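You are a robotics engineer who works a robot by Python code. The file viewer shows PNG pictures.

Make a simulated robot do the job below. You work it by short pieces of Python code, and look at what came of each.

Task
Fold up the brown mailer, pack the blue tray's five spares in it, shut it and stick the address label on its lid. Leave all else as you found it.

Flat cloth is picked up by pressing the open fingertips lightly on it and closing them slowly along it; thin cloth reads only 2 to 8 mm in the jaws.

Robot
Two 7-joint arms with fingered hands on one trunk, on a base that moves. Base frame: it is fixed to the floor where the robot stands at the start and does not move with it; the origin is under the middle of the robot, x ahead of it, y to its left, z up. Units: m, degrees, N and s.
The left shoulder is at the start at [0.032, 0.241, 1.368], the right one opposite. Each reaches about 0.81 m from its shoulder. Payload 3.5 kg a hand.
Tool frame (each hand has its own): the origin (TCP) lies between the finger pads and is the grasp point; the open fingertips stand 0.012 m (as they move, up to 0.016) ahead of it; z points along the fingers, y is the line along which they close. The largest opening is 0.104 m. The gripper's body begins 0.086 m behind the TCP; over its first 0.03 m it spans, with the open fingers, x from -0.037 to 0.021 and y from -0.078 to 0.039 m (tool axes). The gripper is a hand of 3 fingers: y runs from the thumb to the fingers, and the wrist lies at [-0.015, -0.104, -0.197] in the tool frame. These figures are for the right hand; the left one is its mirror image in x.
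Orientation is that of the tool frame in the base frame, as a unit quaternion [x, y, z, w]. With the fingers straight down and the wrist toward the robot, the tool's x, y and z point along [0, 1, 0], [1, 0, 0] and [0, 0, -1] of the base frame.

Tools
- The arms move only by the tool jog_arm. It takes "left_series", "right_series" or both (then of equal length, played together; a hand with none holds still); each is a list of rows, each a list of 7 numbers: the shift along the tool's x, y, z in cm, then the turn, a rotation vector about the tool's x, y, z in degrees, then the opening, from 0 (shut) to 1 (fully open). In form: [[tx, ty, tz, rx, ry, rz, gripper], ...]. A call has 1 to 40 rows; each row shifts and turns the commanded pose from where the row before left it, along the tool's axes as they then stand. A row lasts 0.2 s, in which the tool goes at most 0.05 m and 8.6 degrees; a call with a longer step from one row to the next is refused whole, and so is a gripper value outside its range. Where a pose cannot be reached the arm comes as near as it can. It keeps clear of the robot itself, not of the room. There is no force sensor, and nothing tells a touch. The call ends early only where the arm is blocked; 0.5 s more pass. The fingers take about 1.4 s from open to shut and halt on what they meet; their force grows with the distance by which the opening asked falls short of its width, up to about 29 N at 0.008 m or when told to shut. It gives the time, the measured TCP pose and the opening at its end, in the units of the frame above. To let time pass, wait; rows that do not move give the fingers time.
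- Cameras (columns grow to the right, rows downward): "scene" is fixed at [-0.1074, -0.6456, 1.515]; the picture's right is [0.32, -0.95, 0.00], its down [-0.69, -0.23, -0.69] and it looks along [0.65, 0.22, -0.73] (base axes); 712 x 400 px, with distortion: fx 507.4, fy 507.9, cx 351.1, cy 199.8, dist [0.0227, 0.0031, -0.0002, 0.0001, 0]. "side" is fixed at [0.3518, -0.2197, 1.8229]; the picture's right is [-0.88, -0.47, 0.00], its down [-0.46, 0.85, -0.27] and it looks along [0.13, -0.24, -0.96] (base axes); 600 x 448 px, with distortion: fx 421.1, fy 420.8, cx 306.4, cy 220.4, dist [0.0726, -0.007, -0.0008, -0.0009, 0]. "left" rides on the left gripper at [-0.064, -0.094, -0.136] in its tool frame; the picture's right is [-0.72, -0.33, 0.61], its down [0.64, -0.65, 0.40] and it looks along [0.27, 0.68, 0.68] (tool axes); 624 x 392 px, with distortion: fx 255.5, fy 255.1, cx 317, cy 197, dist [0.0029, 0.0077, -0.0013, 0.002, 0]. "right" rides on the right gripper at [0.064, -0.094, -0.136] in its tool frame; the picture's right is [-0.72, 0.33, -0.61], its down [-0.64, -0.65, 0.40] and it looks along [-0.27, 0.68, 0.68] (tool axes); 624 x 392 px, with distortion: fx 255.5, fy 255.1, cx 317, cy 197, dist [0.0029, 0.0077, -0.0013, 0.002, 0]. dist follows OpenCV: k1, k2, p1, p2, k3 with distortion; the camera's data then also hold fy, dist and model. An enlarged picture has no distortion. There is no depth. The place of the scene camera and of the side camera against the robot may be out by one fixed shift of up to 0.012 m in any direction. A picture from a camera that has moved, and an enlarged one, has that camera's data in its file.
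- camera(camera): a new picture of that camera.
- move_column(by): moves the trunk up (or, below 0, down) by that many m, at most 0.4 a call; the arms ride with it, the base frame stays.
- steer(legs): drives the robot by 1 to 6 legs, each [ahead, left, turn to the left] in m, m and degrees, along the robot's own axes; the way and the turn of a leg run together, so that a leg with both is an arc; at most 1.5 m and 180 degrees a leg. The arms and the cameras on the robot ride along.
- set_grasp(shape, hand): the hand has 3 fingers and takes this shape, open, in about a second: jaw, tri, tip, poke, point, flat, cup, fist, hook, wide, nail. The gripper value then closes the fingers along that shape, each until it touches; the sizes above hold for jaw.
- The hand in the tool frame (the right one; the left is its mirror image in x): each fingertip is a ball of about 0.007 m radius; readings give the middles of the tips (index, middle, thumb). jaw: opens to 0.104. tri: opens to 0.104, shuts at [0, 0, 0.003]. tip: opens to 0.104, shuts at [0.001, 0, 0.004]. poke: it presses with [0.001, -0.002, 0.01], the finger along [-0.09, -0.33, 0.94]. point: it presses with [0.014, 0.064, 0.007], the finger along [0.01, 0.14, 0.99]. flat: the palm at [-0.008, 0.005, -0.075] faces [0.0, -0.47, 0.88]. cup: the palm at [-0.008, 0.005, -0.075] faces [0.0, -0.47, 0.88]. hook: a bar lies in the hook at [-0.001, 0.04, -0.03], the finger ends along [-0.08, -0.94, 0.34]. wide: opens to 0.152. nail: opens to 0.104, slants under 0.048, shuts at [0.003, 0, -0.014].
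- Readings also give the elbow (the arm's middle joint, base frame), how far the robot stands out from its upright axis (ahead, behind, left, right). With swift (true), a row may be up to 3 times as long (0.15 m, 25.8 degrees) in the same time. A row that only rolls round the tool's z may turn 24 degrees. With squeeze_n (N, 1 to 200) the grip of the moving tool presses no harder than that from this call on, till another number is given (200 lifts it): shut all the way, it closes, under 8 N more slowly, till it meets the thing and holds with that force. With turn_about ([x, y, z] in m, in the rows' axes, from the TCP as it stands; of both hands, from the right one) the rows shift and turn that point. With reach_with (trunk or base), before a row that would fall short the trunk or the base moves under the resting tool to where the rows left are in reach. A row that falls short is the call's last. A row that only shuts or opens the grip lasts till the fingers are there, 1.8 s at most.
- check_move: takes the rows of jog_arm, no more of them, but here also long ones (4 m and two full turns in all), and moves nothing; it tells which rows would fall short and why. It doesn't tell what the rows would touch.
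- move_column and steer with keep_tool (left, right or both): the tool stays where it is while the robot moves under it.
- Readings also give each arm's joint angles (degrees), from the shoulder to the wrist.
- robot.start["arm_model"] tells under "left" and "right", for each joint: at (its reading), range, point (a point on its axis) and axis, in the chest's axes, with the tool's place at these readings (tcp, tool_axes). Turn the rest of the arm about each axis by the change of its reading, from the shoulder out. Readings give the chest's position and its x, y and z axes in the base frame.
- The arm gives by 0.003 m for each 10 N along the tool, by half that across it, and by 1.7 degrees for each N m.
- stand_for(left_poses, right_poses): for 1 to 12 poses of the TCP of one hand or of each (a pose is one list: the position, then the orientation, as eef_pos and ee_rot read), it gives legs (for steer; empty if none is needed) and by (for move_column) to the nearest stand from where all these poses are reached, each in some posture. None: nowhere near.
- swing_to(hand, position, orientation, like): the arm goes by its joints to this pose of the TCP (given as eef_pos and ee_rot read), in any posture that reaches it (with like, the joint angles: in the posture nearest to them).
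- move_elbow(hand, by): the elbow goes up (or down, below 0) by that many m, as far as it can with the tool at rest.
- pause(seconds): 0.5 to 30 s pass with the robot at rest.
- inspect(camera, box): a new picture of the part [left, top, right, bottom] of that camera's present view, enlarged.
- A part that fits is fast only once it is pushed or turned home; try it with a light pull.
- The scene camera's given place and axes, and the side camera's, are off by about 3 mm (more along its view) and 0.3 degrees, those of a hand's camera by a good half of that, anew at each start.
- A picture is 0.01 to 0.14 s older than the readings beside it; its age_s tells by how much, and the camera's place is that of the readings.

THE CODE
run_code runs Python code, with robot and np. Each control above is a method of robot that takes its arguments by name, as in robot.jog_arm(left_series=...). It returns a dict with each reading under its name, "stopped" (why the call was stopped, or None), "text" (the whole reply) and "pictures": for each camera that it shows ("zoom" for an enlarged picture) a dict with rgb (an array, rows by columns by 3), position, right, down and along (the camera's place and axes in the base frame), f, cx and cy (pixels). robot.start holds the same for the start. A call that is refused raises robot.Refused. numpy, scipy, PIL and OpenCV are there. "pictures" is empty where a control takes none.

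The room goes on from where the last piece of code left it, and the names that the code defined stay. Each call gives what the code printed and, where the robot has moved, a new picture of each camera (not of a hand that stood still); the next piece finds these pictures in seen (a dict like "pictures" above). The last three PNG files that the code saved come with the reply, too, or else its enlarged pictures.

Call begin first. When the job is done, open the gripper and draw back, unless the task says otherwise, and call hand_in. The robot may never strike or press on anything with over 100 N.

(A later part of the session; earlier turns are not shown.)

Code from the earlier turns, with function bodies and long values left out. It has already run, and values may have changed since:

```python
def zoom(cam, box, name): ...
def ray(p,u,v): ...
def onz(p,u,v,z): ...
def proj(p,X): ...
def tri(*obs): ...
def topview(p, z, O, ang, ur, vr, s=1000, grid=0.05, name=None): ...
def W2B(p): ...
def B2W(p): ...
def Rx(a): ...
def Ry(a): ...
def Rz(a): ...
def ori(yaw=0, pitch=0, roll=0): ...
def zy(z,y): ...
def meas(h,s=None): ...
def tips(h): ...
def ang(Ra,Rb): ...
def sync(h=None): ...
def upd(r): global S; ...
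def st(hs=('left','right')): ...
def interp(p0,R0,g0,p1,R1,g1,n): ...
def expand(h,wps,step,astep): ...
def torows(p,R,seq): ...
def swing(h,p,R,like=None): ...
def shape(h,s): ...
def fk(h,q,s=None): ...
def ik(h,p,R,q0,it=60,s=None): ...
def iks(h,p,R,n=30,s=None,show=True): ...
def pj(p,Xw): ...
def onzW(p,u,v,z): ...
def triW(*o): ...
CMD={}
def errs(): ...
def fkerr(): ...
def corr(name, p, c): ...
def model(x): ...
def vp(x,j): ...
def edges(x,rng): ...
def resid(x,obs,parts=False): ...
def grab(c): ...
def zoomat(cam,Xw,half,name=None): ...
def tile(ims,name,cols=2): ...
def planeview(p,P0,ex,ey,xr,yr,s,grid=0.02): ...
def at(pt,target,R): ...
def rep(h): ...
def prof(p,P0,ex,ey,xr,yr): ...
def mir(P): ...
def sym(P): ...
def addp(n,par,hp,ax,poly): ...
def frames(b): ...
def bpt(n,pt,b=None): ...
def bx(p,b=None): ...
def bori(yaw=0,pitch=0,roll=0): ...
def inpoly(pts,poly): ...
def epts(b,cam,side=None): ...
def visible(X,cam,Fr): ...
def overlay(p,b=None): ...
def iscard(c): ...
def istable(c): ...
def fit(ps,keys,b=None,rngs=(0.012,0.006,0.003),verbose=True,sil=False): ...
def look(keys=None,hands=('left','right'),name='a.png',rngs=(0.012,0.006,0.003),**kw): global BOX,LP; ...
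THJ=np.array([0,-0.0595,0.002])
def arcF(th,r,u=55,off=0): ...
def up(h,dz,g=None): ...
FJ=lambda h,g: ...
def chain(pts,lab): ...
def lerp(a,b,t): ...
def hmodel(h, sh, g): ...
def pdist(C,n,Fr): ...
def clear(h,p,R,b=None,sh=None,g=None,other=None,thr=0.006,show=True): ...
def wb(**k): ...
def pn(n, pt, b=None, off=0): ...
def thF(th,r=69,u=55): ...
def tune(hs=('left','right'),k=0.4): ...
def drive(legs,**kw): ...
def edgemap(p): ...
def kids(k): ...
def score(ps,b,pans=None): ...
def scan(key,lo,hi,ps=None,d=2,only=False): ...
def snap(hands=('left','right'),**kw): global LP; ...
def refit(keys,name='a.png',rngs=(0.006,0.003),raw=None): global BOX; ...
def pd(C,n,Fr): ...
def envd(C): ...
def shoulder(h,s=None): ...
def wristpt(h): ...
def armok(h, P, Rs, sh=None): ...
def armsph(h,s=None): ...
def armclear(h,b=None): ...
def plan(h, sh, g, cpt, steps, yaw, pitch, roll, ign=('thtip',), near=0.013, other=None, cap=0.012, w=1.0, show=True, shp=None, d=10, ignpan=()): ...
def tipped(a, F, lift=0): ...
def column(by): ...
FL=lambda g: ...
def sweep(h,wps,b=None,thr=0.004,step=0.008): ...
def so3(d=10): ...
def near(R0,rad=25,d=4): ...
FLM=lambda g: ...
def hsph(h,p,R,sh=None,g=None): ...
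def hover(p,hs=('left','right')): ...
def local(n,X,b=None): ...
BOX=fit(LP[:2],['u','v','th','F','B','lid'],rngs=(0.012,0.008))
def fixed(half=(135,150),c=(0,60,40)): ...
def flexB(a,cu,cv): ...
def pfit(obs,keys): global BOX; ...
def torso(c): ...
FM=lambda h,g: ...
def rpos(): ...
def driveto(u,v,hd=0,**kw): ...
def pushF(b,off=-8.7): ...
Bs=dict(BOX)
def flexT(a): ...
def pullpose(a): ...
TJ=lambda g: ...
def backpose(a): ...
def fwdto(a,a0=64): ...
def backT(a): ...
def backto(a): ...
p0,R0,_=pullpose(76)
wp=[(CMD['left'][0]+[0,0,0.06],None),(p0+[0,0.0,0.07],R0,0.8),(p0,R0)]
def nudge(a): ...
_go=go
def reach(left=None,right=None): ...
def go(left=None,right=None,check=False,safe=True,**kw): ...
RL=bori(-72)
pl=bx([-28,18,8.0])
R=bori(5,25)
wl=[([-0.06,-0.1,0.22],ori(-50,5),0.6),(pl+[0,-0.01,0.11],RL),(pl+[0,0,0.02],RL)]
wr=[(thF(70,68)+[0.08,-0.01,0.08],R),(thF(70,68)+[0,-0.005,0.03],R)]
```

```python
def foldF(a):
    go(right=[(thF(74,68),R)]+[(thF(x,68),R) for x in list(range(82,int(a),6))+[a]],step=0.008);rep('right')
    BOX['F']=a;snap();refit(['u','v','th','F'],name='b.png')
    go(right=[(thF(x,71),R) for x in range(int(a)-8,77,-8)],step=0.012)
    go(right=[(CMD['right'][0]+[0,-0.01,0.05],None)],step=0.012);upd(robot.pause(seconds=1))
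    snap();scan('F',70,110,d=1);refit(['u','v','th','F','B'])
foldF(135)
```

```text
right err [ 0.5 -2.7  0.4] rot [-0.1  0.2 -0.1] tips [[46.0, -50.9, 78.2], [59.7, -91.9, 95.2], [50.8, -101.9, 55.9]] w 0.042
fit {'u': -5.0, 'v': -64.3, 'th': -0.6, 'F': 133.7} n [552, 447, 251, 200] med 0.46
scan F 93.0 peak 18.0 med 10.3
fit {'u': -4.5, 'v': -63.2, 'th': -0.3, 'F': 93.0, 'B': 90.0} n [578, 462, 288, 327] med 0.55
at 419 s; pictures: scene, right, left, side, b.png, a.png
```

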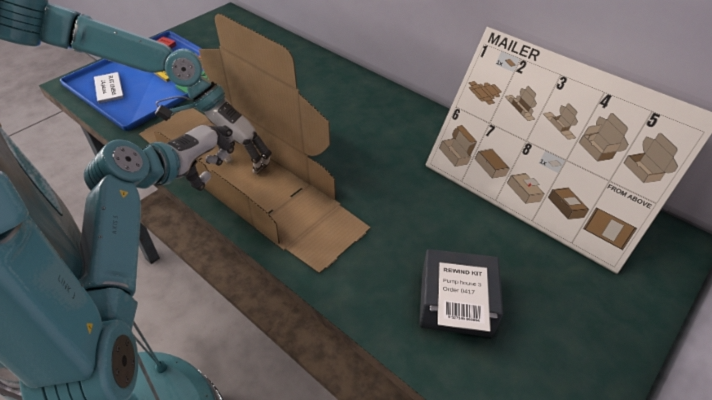

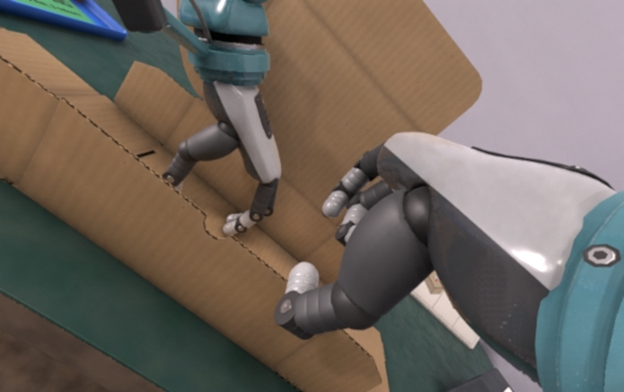

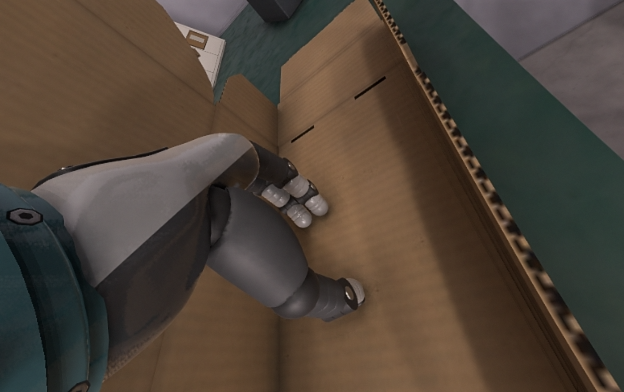

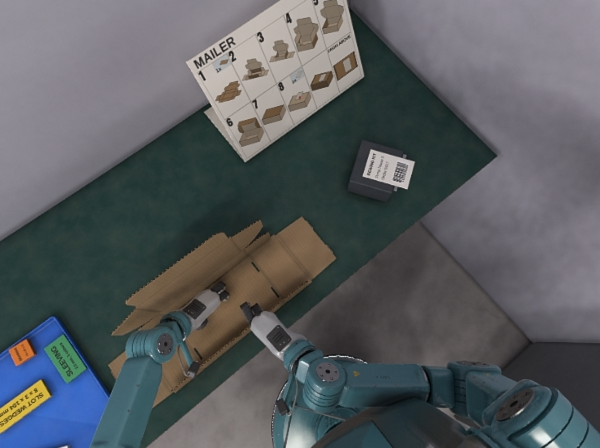

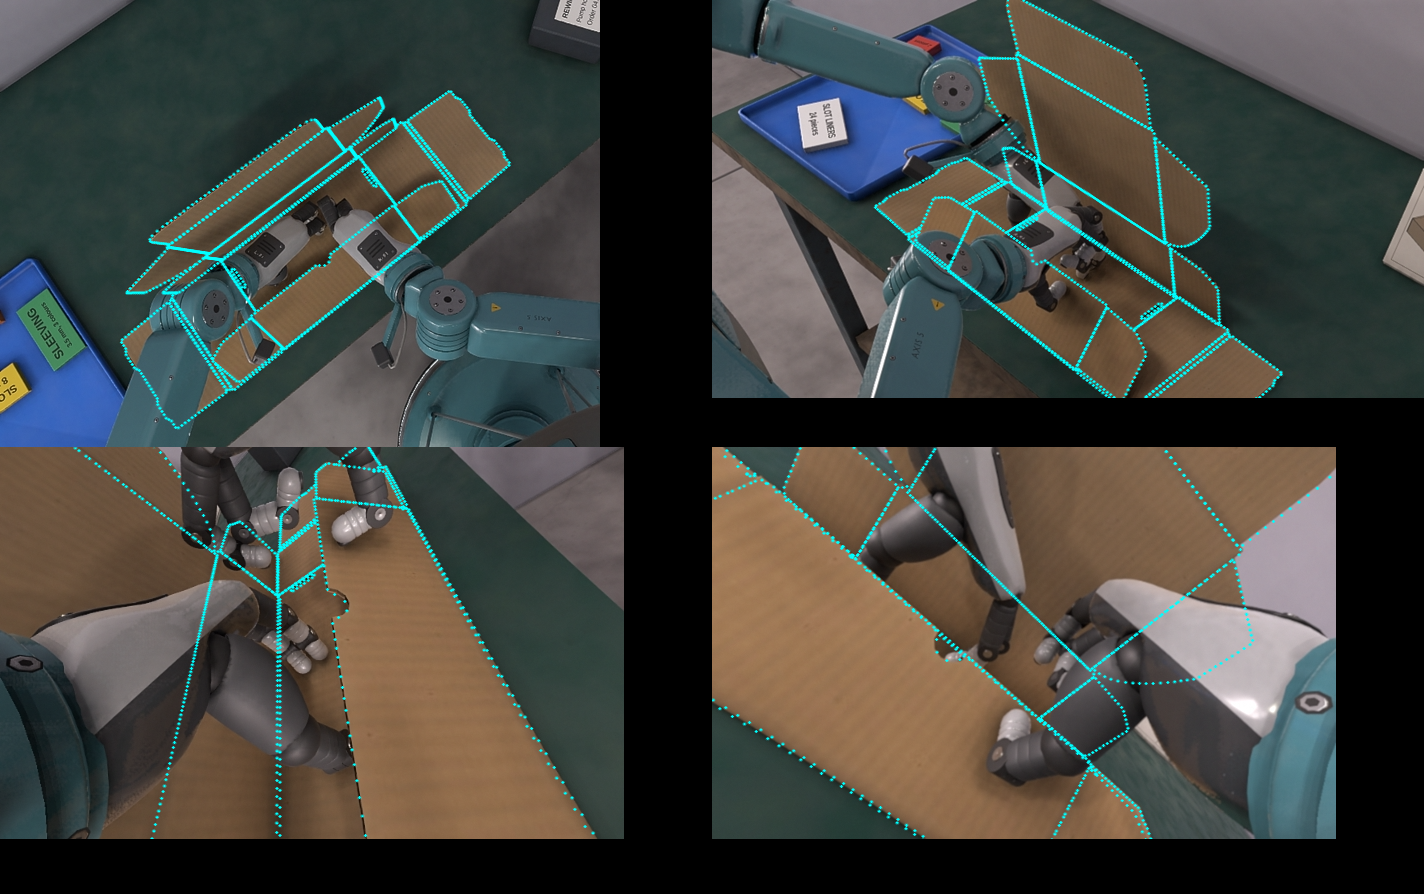

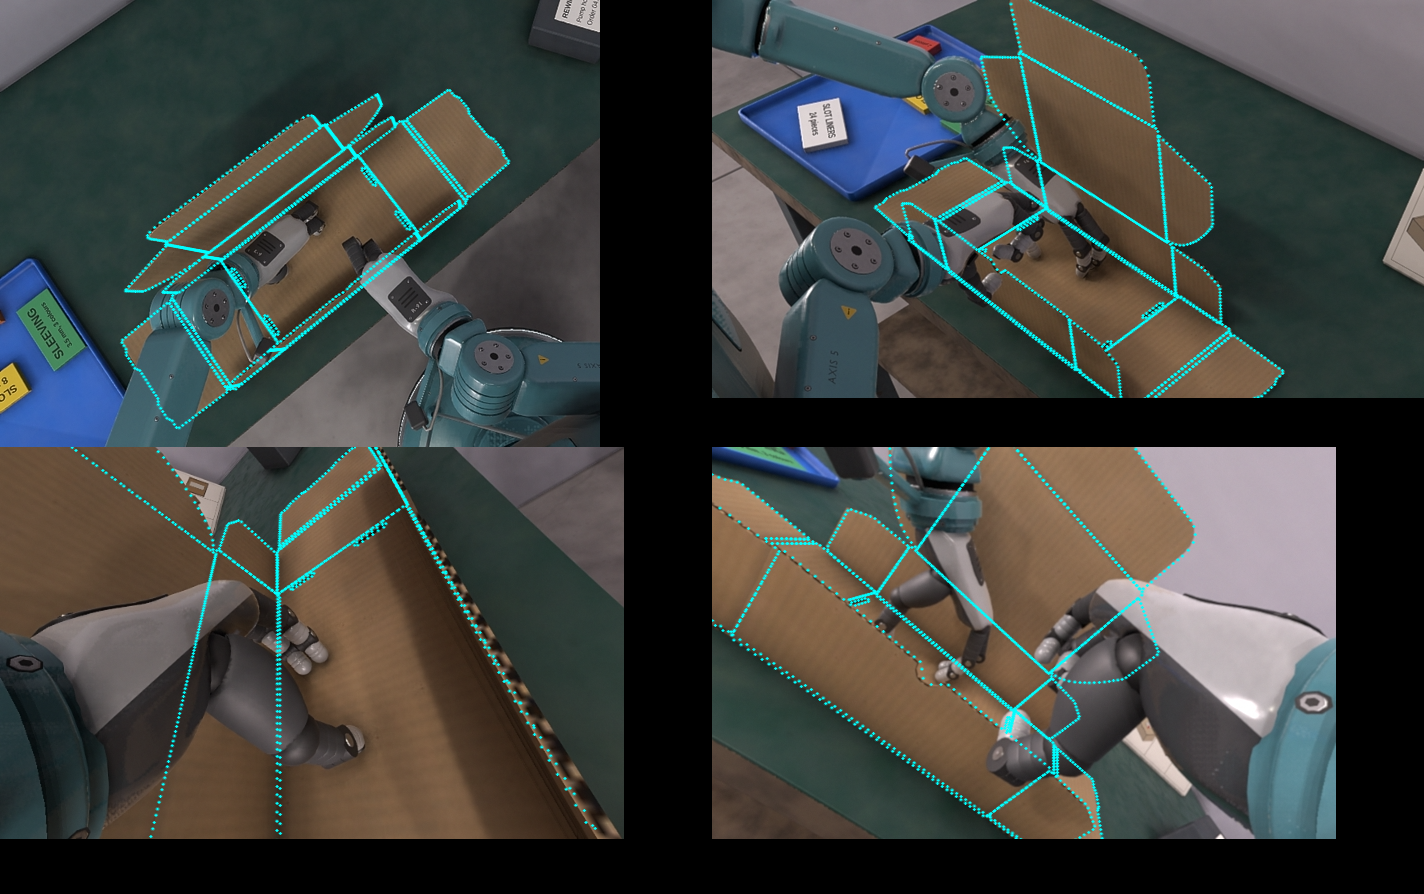

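```python
go(right=[up('right',0.03)]);shape('right','jaw')
Rn=bori(5,0)
def pullF(a): return at(FM('right',0.6),pn('F',(60,-76.4-68),wb(F=a),8.9),Rn),Rn,0.6
wr=[(pullF(102)[0]+[0,0,0.05],Rn,0.6),pullF(102)];sweep('right',wr)
go(right=wr);tune('right');go(right=[pullF(88)],step=0.004);go(right=[pullF(100),(pullF(100)[0]+[0,0,0.06],None)],step=0.012)
snap();scan('F',80,100,d=1);refit(['u','v','th','F','B'])
def earsteps(n,angs,r=58,z=15,b0=None):
    su=1 if n[2]=='R' else -1;sv=1 if n[1]=='B' else -1;out=[]
    for a in angs:
        b=dict(b0 or BOX);b[n]=a;out.append((b,pn(n,(su*(117.2+r),sv*(76.4+z)),b,-8.7)))
    return out
PT={'right':np.array([0.014,0.063,0.0]),'left':np.array([-0.014,0.063,0.0])}
PK={'right':np.array([0.002,0.002,0.003]),'left':np.array([-0.002,0.002,0.003])}
EA=(0,15,30,45,60,75,90,105,120,135)
shp=np.array([0.24,-0.425,0.515])
for nm,sh,cpt in (('jaw fingers','jaw',FM('right',1)),('point','point',PT['right']),('thumb','jaw',THJ)):
    print(nm);plan('right',sh,1.0,cpt,earsteps('eBR',EA),(-20,170),(-30,70),(-60,60),shp=shp)
```

```text
sweep {}
scan F 87.0 peak 19.7 med 12.4
fit {'u': -4.2, 'v': -63.3, 'th': -0.2, 'F': 87.9, 'B': 90.0} n [575, 432, 254, 360] med 0.58
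jaw fingers
[  0 -30 -50] viol 0.3 arm 22 [171.  21.  15.] [('eBR', 'ix2', -0.2), ('eBR', 'mdtip', -0.0), ('SR', 'mdtip', 2.7), ('table', 'mdtip', 2.7)]
[-10 -30 -50] viol 0.0 arm 30 [172.   6.  16.] [('eBR', 'ixtip', -0.4), ('eBR', 'mdtip', 0.4), ('SR', 'mdtip', -0.3), ('table', 'mdtip', 2.7)]
[-10 -30 -50] viol 0.7 arm 30 [168.  -9.  16.] [('eBR', 'ixtip', -1.7), ('eBR', 'mdtip', 1.7), ('SR', 'mdtip', -0.3), ('table', 'mdtip', 2.7)]
[  0 -30 -50] viol 2.4 arm 30 [160. -22.  16.] [('eBR', 'ixtip', -3.4), ('SR', 'mdtip', -0.3), ('table', 'mdtip', 2.7)]
[ 10 -30 -50] viol 3.5 arm 30 [150. -33.  16.] [('eBR', 'ixtip', -4.5), ('SR', 'mdtip', -0.3), ('table', 'mdtip', 2.7)]
[ 20 -20 -60] viol 2.5 arm 16 [136. -41.  16.] [('eBR', 'ixtip', -3.5), ('SR', 'mdtip', -1.1), ('table', 'mdtip', 1.9)]
[ 40 -10 -50] viol 2.4 arm 21 [122. -45.  16.] [('eBR', 'ixtip', -3.4), ('SR', 'mdtip', -0.3), ('table', 'mdtip', 2.7)]
[ 40 -10 -50] viol 1.9 arm 23 [106. -46.  16.] [('floor', 'mdtip', -0.3), ('eBR', 'ixtip', -2.3), ('eBR', 'md2', 0.4), ('SR', 'mdtip', 1.8), ('table', 'mdtip', 2.7)]
[ 20 -30 -50] viol 3.1 arm 26 [ 92. -42.  16.] [('floor', 'mdtip', -0.3), ('eBR', 'ixtip', -2.8), ('eBR', 'md2', -2.7), ('table', 'mdtip', 2.7)]
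[ 10 -30 -60] viol 5.0 arm 21 [ 78. -34.  16.] [('floor', 'mdtip', -1.1), ('eBR', 'ixtip', -1.7), ('eBR', 'md2', -4.6), ('table', 'mdtip', 1.9)]
point
[  0 -20 -50] viol 0.0 arm 30 [171.  21.  15.] [('eBR', 'ixtip', 0.2)]
[  0 -20 -50] viol 0.0 arm 30 [172.   6.  16.] [('eBR', 'ixtip', 0.2)]
[  0 -20 -50] viol 0.0 arm 30 [168.  -9.  16.] [('eBR', 'ixtip', 0.2)]
[  0 -20 -50] viol 0.0 arm 30 [160. -22.  16.] [('eBR', 'ixtip', 0.2)]
[  0 -20 -50] viol 0.0 arm 30 [150. -33.  16.] [('eBR', 'ixtip', 0.2)]
[  0 -20 -50] viol 0.0 arm 30 [136. -41.  16.] [('eBR', 'ixtip', 0.2)]
[  0 -20 -50] viol 0.0 arm 30 [122. -45.  16.] [('eBR', 'ixtip', 0.2)]
[  0 -20 -50] viol 0.0 arm 30 [106. -46.  16.] [('eBR', 'ixtip', 0.2)]
[  0 -20 -50] viol 0.0 arm 30 [ 92. -42.  16.] [('eBR', 'ixtip', 0.2)]
[  0 -20 -50] viol 0.0 arm 30 [ 78. -34.  16.] [('eBR', 'ixtip', 0.2)]
thumb
[ 10  20 -50] viol 0.0 arm 22 [171.  21.  15.] [('eBR', 'thtip', 0.2)]
[ 10  20 -50] viol 0.0 arm 28 [172.   6.  16.] [('eBR', 'thtip', 0.2)]
[ 10  20 -50] viol 0.0 arm 30 [168.  -9.  16.] [('eBR', 'thtip', 0.2)]
[ 10  20 -50] viol 0.0 arm 30 [160. -22.  16.] [('eBR', 'thtip', 0.2)]
[ 10  20 -50] viol 0.0 arm 30 [150. -33.  16.] [('eBR', 'thtip', 0.2)]
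[ 10  20 -50] viol 0.0 arm 30 [136. -41.  16.] [('eBR', 'thtip', 0.2)]
[ 10  20 -60] viol 0.0 arm 30 [122. -45.  16.] [('eBR', 'thtip', 0.2)]
[ 10  20 -60] viol 0.0 arm 30 [106. -46.  16.] [('eBR', 'thtip', 0.2)]
[ 10  20 -60] viol 0.0 arm 30 [ 92. -42.  16.] [('eBR', 'thtip', 0.2)]
[ 10  20 -60] viol 0.0 arm 30 [ 78. -34.  16.] [('eBR', 'thtip', 0.2)]
at 426 s; pictures: scene, right, side, a.png
```

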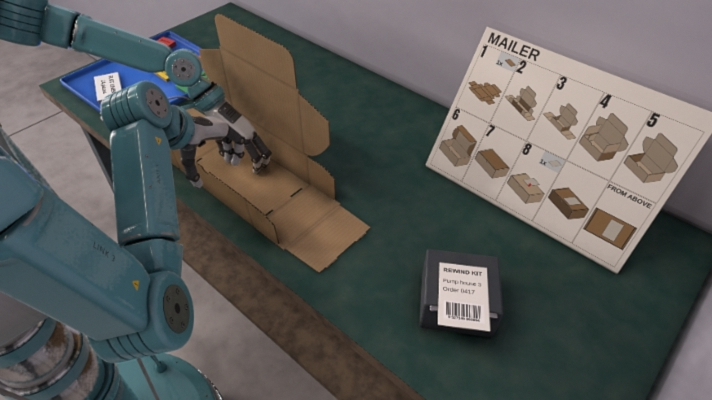

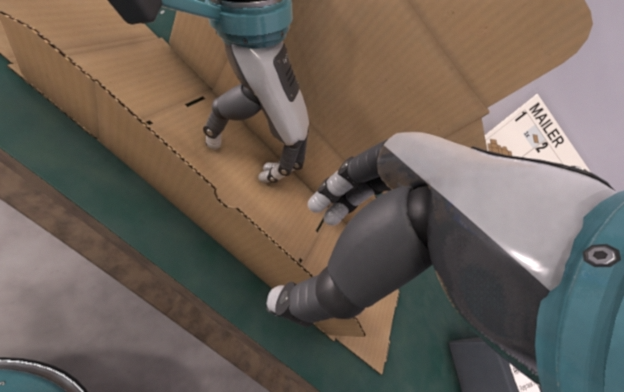

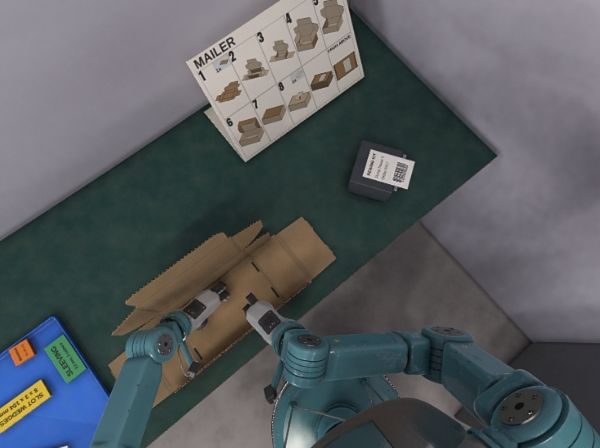

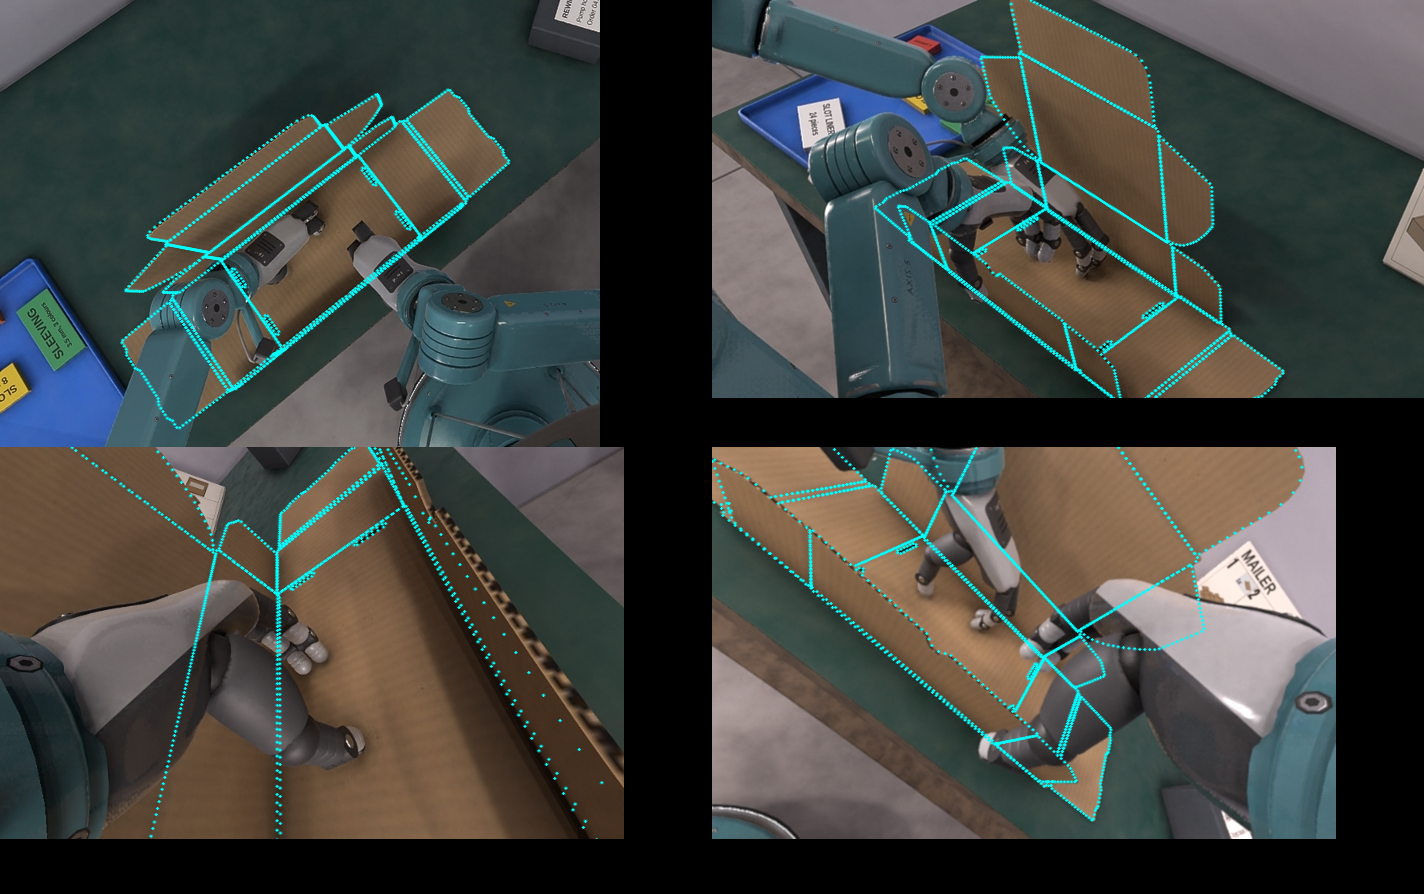

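```python
import time, inspect
print(BOX)
print(rpos())
rep('left'); rep('right')
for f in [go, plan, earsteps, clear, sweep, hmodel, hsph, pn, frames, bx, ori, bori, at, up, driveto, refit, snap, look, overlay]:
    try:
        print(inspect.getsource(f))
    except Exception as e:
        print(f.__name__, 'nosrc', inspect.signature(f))
snap()
```

```text
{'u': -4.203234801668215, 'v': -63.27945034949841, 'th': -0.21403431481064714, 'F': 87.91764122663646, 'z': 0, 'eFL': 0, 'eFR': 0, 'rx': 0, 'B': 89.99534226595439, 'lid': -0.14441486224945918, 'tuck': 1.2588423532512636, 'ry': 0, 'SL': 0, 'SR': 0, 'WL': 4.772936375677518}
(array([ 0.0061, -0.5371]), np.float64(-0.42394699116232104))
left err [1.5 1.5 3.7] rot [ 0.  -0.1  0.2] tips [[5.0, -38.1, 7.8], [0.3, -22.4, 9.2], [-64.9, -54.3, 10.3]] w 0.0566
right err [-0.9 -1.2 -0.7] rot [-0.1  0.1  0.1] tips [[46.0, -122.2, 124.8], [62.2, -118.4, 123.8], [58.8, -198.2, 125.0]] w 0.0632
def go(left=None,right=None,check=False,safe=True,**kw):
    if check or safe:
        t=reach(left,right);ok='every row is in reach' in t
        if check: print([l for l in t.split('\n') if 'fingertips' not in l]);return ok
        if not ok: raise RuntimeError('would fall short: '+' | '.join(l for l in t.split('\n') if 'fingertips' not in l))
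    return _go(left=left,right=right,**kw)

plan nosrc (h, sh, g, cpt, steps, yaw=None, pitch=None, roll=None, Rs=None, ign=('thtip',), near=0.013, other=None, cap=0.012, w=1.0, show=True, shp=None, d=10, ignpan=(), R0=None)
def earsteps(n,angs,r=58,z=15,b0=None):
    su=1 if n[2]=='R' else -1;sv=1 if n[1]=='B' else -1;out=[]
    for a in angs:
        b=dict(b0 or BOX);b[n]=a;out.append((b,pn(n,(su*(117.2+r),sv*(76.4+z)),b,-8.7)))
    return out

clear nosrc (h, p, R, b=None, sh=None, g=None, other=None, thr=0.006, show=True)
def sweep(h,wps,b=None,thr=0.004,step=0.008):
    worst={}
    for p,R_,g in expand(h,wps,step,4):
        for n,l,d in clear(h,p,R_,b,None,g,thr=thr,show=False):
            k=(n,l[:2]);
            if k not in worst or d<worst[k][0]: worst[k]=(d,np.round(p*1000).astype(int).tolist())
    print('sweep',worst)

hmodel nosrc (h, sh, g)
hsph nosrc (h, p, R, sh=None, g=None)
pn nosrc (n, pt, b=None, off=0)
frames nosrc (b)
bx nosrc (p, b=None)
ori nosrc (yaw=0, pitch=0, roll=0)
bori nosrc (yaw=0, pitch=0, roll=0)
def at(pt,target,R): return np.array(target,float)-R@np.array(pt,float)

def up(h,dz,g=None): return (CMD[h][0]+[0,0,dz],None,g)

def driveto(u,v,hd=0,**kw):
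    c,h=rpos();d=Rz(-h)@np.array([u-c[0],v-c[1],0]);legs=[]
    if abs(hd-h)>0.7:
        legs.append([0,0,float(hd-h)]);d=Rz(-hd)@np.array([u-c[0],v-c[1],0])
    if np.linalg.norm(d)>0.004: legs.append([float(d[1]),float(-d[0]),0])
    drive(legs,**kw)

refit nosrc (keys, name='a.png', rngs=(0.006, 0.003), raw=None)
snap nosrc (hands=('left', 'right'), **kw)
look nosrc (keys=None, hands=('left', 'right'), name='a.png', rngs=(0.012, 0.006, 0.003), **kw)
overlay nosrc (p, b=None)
at 426 s; pictures: 632_zoom.png, 633_zoom.png
```

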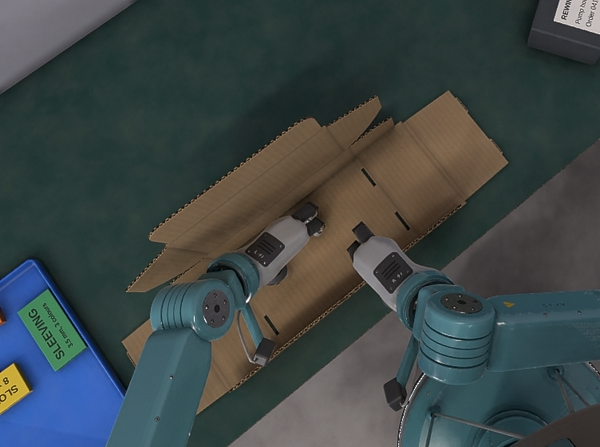

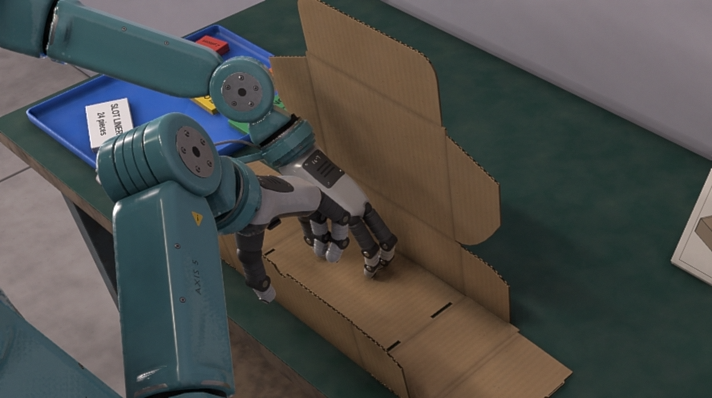

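```python
print(EA)
print(PT, PK)
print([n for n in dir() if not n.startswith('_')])
Rc=ori(0,-20,-50)
print(np.round(Rc,2))
print(np.round(ori(0,0,0),2)); print(np.round(ori(0,20,0),2)); print(np.round(ori(0,0,20),2)); print(np.round(ori(20,0,0),2))
print(shoulder('right'), shoulder('left'))
stp=earsteps('eBR',EA)
for b,p in stp:
    P=at(PT['right'],p,Rc)
    print(b['eBR'],np.round(p*1000),np.round(P*1000),armok('right',P,Rc))
```

```text
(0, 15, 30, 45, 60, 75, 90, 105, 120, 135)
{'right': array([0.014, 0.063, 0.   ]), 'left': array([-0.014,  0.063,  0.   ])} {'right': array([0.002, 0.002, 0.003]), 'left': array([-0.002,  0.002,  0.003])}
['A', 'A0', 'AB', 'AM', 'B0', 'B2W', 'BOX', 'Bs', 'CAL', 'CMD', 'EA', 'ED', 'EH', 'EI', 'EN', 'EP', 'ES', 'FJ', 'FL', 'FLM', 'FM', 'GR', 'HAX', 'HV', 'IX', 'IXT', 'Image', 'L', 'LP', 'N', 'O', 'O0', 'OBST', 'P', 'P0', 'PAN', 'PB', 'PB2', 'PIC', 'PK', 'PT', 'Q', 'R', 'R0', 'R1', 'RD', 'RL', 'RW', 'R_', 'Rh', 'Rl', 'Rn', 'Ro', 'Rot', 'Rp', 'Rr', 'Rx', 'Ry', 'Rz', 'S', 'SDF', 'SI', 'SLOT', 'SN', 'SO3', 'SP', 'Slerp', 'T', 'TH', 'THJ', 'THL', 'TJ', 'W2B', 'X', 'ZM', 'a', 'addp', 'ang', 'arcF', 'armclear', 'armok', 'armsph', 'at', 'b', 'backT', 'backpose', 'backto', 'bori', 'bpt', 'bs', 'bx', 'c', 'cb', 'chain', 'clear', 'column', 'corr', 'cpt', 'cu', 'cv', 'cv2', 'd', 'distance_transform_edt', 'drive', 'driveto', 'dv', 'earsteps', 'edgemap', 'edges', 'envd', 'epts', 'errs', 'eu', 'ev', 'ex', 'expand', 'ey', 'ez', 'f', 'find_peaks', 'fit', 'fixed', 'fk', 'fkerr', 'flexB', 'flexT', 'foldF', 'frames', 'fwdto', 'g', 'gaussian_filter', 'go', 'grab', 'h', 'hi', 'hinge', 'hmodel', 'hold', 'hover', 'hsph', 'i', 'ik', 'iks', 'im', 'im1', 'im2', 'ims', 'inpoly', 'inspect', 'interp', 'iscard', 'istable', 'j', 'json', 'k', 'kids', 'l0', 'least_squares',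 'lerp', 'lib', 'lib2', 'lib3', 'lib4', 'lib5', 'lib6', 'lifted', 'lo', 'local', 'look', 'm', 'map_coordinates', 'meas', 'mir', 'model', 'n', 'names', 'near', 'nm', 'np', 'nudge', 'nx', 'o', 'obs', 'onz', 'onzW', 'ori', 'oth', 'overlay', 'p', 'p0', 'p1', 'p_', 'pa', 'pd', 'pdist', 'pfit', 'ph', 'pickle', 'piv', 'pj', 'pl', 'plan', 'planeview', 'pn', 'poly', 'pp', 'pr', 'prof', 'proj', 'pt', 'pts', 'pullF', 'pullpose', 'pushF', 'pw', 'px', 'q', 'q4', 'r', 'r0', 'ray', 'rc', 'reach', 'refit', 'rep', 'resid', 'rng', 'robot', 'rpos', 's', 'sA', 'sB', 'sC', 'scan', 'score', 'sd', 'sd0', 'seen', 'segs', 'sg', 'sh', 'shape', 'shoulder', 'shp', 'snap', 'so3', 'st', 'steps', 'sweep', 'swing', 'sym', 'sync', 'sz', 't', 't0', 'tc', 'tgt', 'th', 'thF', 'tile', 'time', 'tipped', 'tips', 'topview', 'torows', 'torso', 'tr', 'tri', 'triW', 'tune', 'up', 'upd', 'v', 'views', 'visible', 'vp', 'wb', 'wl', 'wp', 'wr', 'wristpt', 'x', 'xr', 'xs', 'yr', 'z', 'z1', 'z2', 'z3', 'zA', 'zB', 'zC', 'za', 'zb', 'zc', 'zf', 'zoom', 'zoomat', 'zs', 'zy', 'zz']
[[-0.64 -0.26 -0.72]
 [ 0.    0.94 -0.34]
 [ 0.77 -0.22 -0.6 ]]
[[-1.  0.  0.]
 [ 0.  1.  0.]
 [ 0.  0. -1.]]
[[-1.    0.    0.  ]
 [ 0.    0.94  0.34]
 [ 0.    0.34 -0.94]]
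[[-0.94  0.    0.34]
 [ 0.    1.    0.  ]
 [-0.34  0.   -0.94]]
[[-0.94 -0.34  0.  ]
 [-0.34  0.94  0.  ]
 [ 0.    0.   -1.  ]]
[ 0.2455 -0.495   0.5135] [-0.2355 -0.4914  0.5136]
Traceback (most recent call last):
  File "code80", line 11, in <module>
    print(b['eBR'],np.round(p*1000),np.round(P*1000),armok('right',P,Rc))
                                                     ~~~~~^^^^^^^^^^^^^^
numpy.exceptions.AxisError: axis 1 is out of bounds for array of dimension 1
at 426 s; pictures: none, as the robot has not moved
```

```python
for nme in ['lib','lib2','lib3']:
    print('#',nme,type(eval(nme)));print(eval(nme))
```

```text
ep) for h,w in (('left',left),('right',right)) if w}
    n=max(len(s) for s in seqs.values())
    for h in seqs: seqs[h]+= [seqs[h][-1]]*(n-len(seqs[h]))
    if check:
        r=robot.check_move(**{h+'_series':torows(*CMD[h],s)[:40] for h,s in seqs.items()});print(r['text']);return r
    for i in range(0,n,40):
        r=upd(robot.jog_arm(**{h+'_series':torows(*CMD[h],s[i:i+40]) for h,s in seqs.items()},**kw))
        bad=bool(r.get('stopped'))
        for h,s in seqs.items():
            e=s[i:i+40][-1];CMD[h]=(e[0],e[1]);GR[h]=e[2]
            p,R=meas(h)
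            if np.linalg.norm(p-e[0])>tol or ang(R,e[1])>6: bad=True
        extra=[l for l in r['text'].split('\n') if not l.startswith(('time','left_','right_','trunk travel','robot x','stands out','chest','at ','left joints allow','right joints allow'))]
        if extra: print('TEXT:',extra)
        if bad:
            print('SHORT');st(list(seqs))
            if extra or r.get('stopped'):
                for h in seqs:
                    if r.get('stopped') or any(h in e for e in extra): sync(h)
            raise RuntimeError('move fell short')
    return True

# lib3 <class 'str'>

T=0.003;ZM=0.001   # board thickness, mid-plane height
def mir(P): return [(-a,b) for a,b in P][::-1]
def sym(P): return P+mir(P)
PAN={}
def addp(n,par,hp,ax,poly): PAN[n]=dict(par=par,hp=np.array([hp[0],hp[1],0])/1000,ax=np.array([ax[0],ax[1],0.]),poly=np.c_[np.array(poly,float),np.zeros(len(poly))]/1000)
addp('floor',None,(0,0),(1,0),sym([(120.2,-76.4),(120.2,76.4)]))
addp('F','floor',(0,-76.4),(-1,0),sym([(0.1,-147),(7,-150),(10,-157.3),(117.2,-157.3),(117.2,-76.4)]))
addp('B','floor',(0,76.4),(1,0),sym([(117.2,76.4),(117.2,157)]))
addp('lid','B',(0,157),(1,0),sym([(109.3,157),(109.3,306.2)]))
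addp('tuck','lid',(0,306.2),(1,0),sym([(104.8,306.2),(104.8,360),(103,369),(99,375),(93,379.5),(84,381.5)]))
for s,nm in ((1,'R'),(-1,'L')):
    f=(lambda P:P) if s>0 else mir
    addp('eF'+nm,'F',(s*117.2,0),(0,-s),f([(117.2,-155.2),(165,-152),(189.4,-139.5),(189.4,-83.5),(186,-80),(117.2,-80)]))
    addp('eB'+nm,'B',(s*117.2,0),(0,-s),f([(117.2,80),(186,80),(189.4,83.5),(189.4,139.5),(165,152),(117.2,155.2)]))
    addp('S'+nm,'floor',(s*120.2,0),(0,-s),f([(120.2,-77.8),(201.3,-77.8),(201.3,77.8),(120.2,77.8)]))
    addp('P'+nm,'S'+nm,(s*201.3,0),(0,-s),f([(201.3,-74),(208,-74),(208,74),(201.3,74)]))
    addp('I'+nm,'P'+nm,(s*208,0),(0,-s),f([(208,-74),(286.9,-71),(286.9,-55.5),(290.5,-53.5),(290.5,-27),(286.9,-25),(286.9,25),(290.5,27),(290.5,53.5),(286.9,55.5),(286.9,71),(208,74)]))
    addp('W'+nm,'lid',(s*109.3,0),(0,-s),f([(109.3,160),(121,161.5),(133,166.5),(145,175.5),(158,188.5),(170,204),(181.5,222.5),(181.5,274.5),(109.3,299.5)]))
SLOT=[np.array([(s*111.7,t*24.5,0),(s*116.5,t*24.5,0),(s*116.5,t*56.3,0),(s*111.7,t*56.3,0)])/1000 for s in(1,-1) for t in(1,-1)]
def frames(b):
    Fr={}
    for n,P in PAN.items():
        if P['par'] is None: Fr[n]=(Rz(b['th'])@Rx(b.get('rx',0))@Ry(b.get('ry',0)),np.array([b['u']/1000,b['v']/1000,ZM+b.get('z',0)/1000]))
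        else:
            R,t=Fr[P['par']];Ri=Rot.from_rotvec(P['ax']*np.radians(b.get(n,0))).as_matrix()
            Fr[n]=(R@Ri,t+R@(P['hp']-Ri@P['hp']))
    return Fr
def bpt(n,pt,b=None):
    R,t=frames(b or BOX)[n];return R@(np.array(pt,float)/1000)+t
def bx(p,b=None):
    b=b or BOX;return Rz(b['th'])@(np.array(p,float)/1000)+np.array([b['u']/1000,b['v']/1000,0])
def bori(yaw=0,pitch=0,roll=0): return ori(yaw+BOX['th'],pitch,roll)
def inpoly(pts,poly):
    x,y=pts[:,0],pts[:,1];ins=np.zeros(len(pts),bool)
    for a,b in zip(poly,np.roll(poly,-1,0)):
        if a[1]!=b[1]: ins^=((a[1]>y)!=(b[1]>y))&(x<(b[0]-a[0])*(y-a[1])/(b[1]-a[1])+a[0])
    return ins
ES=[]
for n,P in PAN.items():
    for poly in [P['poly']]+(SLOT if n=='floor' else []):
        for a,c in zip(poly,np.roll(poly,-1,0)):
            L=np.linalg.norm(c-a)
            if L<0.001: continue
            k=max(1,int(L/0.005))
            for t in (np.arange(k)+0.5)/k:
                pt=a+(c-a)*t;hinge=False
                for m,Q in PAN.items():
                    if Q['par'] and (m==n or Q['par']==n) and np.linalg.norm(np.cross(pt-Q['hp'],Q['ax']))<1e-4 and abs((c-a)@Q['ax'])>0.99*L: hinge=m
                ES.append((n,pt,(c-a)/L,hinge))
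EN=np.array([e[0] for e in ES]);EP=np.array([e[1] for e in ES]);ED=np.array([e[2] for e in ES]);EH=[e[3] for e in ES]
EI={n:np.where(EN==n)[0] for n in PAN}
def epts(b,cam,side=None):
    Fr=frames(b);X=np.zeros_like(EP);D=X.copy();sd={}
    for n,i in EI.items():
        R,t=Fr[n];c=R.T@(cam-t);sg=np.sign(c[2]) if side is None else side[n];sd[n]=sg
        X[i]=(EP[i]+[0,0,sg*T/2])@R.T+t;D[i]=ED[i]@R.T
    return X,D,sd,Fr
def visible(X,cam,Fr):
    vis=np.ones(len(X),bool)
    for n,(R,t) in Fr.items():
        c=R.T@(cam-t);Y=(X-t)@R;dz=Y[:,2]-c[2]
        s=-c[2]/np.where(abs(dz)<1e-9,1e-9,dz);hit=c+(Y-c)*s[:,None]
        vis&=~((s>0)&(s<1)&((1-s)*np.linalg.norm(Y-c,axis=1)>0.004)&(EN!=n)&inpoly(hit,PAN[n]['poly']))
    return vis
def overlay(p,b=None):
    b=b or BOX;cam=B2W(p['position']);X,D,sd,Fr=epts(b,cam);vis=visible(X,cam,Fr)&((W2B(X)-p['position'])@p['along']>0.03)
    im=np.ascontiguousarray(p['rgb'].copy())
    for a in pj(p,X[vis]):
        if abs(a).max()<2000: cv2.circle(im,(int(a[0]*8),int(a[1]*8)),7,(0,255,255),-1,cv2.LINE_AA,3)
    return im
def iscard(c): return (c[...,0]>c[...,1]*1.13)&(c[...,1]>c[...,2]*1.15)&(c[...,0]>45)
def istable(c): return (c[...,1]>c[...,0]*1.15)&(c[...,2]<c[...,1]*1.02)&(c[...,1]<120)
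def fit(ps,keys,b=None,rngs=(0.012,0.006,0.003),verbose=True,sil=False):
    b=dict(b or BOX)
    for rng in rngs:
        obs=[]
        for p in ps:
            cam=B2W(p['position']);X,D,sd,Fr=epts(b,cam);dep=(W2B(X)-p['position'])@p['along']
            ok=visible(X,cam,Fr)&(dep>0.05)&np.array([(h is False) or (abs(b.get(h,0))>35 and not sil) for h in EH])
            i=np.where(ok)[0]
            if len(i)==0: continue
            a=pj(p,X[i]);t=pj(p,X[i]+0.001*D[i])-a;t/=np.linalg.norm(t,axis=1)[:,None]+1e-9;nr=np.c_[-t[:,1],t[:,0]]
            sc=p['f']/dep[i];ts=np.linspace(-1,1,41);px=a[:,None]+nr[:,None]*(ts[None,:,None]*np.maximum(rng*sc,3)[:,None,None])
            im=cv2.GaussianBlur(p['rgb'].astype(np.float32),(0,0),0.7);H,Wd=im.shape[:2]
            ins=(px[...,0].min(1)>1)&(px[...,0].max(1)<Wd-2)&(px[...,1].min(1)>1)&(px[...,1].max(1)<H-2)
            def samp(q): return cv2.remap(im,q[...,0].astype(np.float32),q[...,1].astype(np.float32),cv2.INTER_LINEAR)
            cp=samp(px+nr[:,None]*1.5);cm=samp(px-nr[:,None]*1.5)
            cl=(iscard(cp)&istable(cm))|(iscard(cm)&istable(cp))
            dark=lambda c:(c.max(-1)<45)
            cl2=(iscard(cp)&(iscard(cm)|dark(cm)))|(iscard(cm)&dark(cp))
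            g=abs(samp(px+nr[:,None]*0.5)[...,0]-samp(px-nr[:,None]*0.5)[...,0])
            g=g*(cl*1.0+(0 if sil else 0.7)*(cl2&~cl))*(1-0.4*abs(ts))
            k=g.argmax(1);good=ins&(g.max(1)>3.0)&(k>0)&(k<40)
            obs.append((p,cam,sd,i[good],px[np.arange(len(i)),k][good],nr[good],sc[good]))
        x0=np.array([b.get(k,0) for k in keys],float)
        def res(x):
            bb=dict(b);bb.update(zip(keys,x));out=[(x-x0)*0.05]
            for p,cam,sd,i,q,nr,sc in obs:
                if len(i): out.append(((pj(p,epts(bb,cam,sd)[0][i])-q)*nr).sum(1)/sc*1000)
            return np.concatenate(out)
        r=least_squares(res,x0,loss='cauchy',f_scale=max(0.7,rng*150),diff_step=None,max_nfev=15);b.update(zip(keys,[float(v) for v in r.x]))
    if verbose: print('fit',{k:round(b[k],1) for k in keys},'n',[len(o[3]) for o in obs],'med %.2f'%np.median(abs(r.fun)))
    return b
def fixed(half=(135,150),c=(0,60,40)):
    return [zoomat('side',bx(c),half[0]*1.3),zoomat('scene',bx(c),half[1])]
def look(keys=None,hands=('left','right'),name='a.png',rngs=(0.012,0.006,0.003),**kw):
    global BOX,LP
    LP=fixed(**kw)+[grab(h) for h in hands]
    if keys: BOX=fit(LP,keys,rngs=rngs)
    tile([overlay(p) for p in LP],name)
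at 426 s; pictures: none, as the robot has not moved
```

```python
for nme in ['lib4','lib5','lib6']:
    print('#',nme,type(eval(nme)));print(eval(nme))
```

```text
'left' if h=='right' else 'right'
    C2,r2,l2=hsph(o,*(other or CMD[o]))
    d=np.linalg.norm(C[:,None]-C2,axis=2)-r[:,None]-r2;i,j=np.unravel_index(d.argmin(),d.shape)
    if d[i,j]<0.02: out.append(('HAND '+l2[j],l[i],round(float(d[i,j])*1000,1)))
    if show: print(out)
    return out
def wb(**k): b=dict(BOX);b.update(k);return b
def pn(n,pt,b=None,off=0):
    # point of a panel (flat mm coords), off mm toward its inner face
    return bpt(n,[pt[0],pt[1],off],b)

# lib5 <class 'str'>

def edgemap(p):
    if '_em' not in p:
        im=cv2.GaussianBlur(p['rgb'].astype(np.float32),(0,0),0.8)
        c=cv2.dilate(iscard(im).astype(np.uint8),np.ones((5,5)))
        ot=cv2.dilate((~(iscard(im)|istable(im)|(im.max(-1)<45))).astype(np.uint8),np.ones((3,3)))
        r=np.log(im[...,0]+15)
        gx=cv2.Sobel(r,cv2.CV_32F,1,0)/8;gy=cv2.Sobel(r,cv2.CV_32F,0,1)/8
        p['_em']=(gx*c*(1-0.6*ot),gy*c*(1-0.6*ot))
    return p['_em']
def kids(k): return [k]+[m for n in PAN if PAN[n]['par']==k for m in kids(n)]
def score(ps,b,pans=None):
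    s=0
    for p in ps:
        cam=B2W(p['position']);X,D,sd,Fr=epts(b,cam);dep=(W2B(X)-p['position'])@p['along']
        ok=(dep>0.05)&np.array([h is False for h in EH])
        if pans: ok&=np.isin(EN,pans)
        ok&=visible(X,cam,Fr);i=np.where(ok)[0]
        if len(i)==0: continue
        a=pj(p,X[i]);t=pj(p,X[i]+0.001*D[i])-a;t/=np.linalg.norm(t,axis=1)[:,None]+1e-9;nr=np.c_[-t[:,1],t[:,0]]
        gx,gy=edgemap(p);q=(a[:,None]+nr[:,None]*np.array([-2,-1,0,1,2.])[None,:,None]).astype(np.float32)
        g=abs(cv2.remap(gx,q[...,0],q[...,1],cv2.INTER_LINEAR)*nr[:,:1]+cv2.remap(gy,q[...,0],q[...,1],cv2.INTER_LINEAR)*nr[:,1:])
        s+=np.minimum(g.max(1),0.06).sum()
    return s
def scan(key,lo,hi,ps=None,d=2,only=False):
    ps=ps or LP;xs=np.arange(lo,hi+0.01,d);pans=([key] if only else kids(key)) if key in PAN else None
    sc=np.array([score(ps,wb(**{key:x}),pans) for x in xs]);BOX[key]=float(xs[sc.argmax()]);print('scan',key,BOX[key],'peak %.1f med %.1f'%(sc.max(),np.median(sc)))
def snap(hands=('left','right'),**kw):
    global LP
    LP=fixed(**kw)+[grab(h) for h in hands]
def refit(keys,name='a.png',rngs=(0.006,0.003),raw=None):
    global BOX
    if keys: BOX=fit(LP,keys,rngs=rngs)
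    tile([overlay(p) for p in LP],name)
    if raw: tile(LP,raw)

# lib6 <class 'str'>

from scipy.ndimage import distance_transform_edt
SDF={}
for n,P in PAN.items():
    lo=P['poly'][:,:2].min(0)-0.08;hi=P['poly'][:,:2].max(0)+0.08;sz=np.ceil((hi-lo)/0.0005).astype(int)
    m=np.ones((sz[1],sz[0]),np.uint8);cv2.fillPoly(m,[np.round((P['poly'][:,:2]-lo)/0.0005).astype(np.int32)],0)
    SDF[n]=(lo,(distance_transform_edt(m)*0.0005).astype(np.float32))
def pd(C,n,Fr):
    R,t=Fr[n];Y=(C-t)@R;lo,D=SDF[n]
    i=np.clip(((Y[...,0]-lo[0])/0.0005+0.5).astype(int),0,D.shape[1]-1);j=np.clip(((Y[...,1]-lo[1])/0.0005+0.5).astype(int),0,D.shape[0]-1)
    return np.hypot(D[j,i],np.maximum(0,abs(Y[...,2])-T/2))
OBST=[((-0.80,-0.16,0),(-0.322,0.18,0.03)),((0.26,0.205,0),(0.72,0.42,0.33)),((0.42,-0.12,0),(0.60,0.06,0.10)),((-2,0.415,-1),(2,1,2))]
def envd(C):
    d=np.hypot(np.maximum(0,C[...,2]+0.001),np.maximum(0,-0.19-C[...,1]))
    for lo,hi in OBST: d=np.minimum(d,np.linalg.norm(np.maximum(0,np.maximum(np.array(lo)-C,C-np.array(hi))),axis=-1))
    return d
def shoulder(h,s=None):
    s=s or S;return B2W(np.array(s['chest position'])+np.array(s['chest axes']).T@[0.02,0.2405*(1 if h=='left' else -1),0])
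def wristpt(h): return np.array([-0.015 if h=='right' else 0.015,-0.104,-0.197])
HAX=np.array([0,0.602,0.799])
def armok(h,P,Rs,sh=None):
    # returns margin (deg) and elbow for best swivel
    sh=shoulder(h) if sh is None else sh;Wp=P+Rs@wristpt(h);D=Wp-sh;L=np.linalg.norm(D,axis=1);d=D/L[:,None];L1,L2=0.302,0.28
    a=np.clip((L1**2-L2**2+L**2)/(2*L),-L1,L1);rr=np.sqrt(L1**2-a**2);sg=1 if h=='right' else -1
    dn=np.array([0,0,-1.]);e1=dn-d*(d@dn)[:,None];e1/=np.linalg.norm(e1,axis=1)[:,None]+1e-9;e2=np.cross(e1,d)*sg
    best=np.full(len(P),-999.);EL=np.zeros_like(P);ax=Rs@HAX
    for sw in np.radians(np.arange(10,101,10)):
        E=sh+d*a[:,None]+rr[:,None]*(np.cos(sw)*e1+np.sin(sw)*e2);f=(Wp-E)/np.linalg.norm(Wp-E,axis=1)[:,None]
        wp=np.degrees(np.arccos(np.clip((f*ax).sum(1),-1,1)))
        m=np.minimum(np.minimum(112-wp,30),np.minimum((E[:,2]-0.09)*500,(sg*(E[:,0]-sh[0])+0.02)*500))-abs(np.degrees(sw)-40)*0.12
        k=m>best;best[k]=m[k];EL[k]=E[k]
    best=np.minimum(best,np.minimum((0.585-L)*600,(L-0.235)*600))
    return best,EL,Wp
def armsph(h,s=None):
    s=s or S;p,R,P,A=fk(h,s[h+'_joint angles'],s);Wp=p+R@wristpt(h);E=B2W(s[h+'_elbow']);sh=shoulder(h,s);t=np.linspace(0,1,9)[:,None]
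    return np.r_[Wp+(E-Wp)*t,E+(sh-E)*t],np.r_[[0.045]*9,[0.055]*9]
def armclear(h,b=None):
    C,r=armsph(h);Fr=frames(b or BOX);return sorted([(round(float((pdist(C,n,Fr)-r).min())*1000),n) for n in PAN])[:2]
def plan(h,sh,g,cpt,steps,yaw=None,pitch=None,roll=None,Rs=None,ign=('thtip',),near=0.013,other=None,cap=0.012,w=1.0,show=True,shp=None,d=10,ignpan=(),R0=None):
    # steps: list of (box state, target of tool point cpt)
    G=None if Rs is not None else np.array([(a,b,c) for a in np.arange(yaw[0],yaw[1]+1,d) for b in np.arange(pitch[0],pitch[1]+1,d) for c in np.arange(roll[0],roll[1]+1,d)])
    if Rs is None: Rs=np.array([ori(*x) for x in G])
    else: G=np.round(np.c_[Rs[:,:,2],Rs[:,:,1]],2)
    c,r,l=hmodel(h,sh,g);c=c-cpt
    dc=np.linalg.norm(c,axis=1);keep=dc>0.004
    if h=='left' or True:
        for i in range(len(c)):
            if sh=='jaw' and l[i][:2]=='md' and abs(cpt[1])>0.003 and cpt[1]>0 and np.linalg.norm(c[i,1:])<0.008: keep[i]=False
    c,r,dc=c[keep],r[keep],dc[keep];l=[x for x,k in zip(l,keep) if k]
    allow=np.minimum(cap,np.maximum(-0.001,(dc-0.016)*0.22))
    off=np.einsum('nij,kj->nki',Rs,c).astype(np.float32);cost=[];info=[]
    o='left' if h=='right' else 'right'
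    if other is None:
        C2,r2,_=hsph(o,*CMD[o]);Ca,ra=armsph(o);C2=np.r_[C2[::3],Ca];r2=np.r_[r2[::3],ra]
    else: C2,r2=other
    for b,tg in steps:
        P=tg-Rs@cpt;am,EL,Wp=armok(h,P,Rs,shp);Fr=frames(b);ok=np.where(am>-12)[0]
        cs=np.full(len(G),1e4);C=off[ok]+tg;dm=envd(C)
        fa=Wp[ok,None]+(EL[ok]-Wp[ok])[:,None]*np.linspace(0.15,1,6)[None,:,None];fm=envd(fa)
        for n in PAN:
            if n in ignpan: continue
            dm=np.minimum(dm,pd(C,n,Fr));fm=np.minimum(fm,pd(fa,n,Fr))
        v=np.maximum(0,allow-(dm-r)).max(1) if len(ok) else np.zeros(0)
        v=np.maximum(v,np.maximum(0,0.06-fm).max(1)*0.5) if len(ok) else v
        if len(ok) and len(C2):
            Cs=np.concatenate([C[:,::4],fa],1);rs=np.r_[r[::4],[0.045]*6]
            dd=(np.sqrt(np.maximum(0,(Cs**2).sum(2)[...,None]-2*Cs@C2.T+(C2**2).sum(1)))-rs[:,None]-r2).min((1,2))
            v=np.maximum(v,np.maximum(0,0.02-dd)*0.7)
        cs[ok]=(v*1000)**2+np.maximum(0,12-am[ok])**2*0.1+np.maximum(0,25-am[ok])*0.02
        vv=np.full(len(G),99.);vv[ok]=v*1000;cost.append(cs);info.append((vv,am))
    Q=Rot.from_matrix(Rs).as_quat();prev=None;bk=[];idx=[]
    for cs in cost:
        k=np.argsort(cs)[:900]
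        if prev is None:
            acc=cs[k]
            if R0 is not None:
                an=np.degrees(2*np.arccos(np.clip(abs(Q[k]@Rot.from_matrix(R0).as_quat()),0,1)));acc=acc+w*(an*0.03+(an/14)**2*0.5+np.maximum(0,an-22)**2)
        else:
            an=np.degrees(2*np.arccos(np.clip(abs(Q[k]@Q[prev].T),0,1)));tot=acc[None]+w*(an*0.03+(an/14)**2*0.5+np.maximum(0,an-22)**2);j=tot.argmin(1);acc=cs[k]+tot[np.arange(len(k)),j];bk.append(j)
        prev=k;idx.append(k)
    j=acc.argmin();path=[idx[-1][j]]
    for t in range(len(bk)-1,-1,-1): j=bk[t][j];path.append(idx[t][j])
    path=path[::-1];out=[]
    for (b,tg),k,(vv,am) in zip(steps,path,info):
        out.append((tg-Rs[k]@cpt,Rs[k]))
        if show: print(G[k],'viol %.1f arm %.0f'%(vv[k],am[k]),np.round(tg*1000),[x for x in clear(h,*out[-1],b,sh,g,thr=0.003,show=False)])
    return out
at 426 s; pictures: none, as the robot has not moved
```

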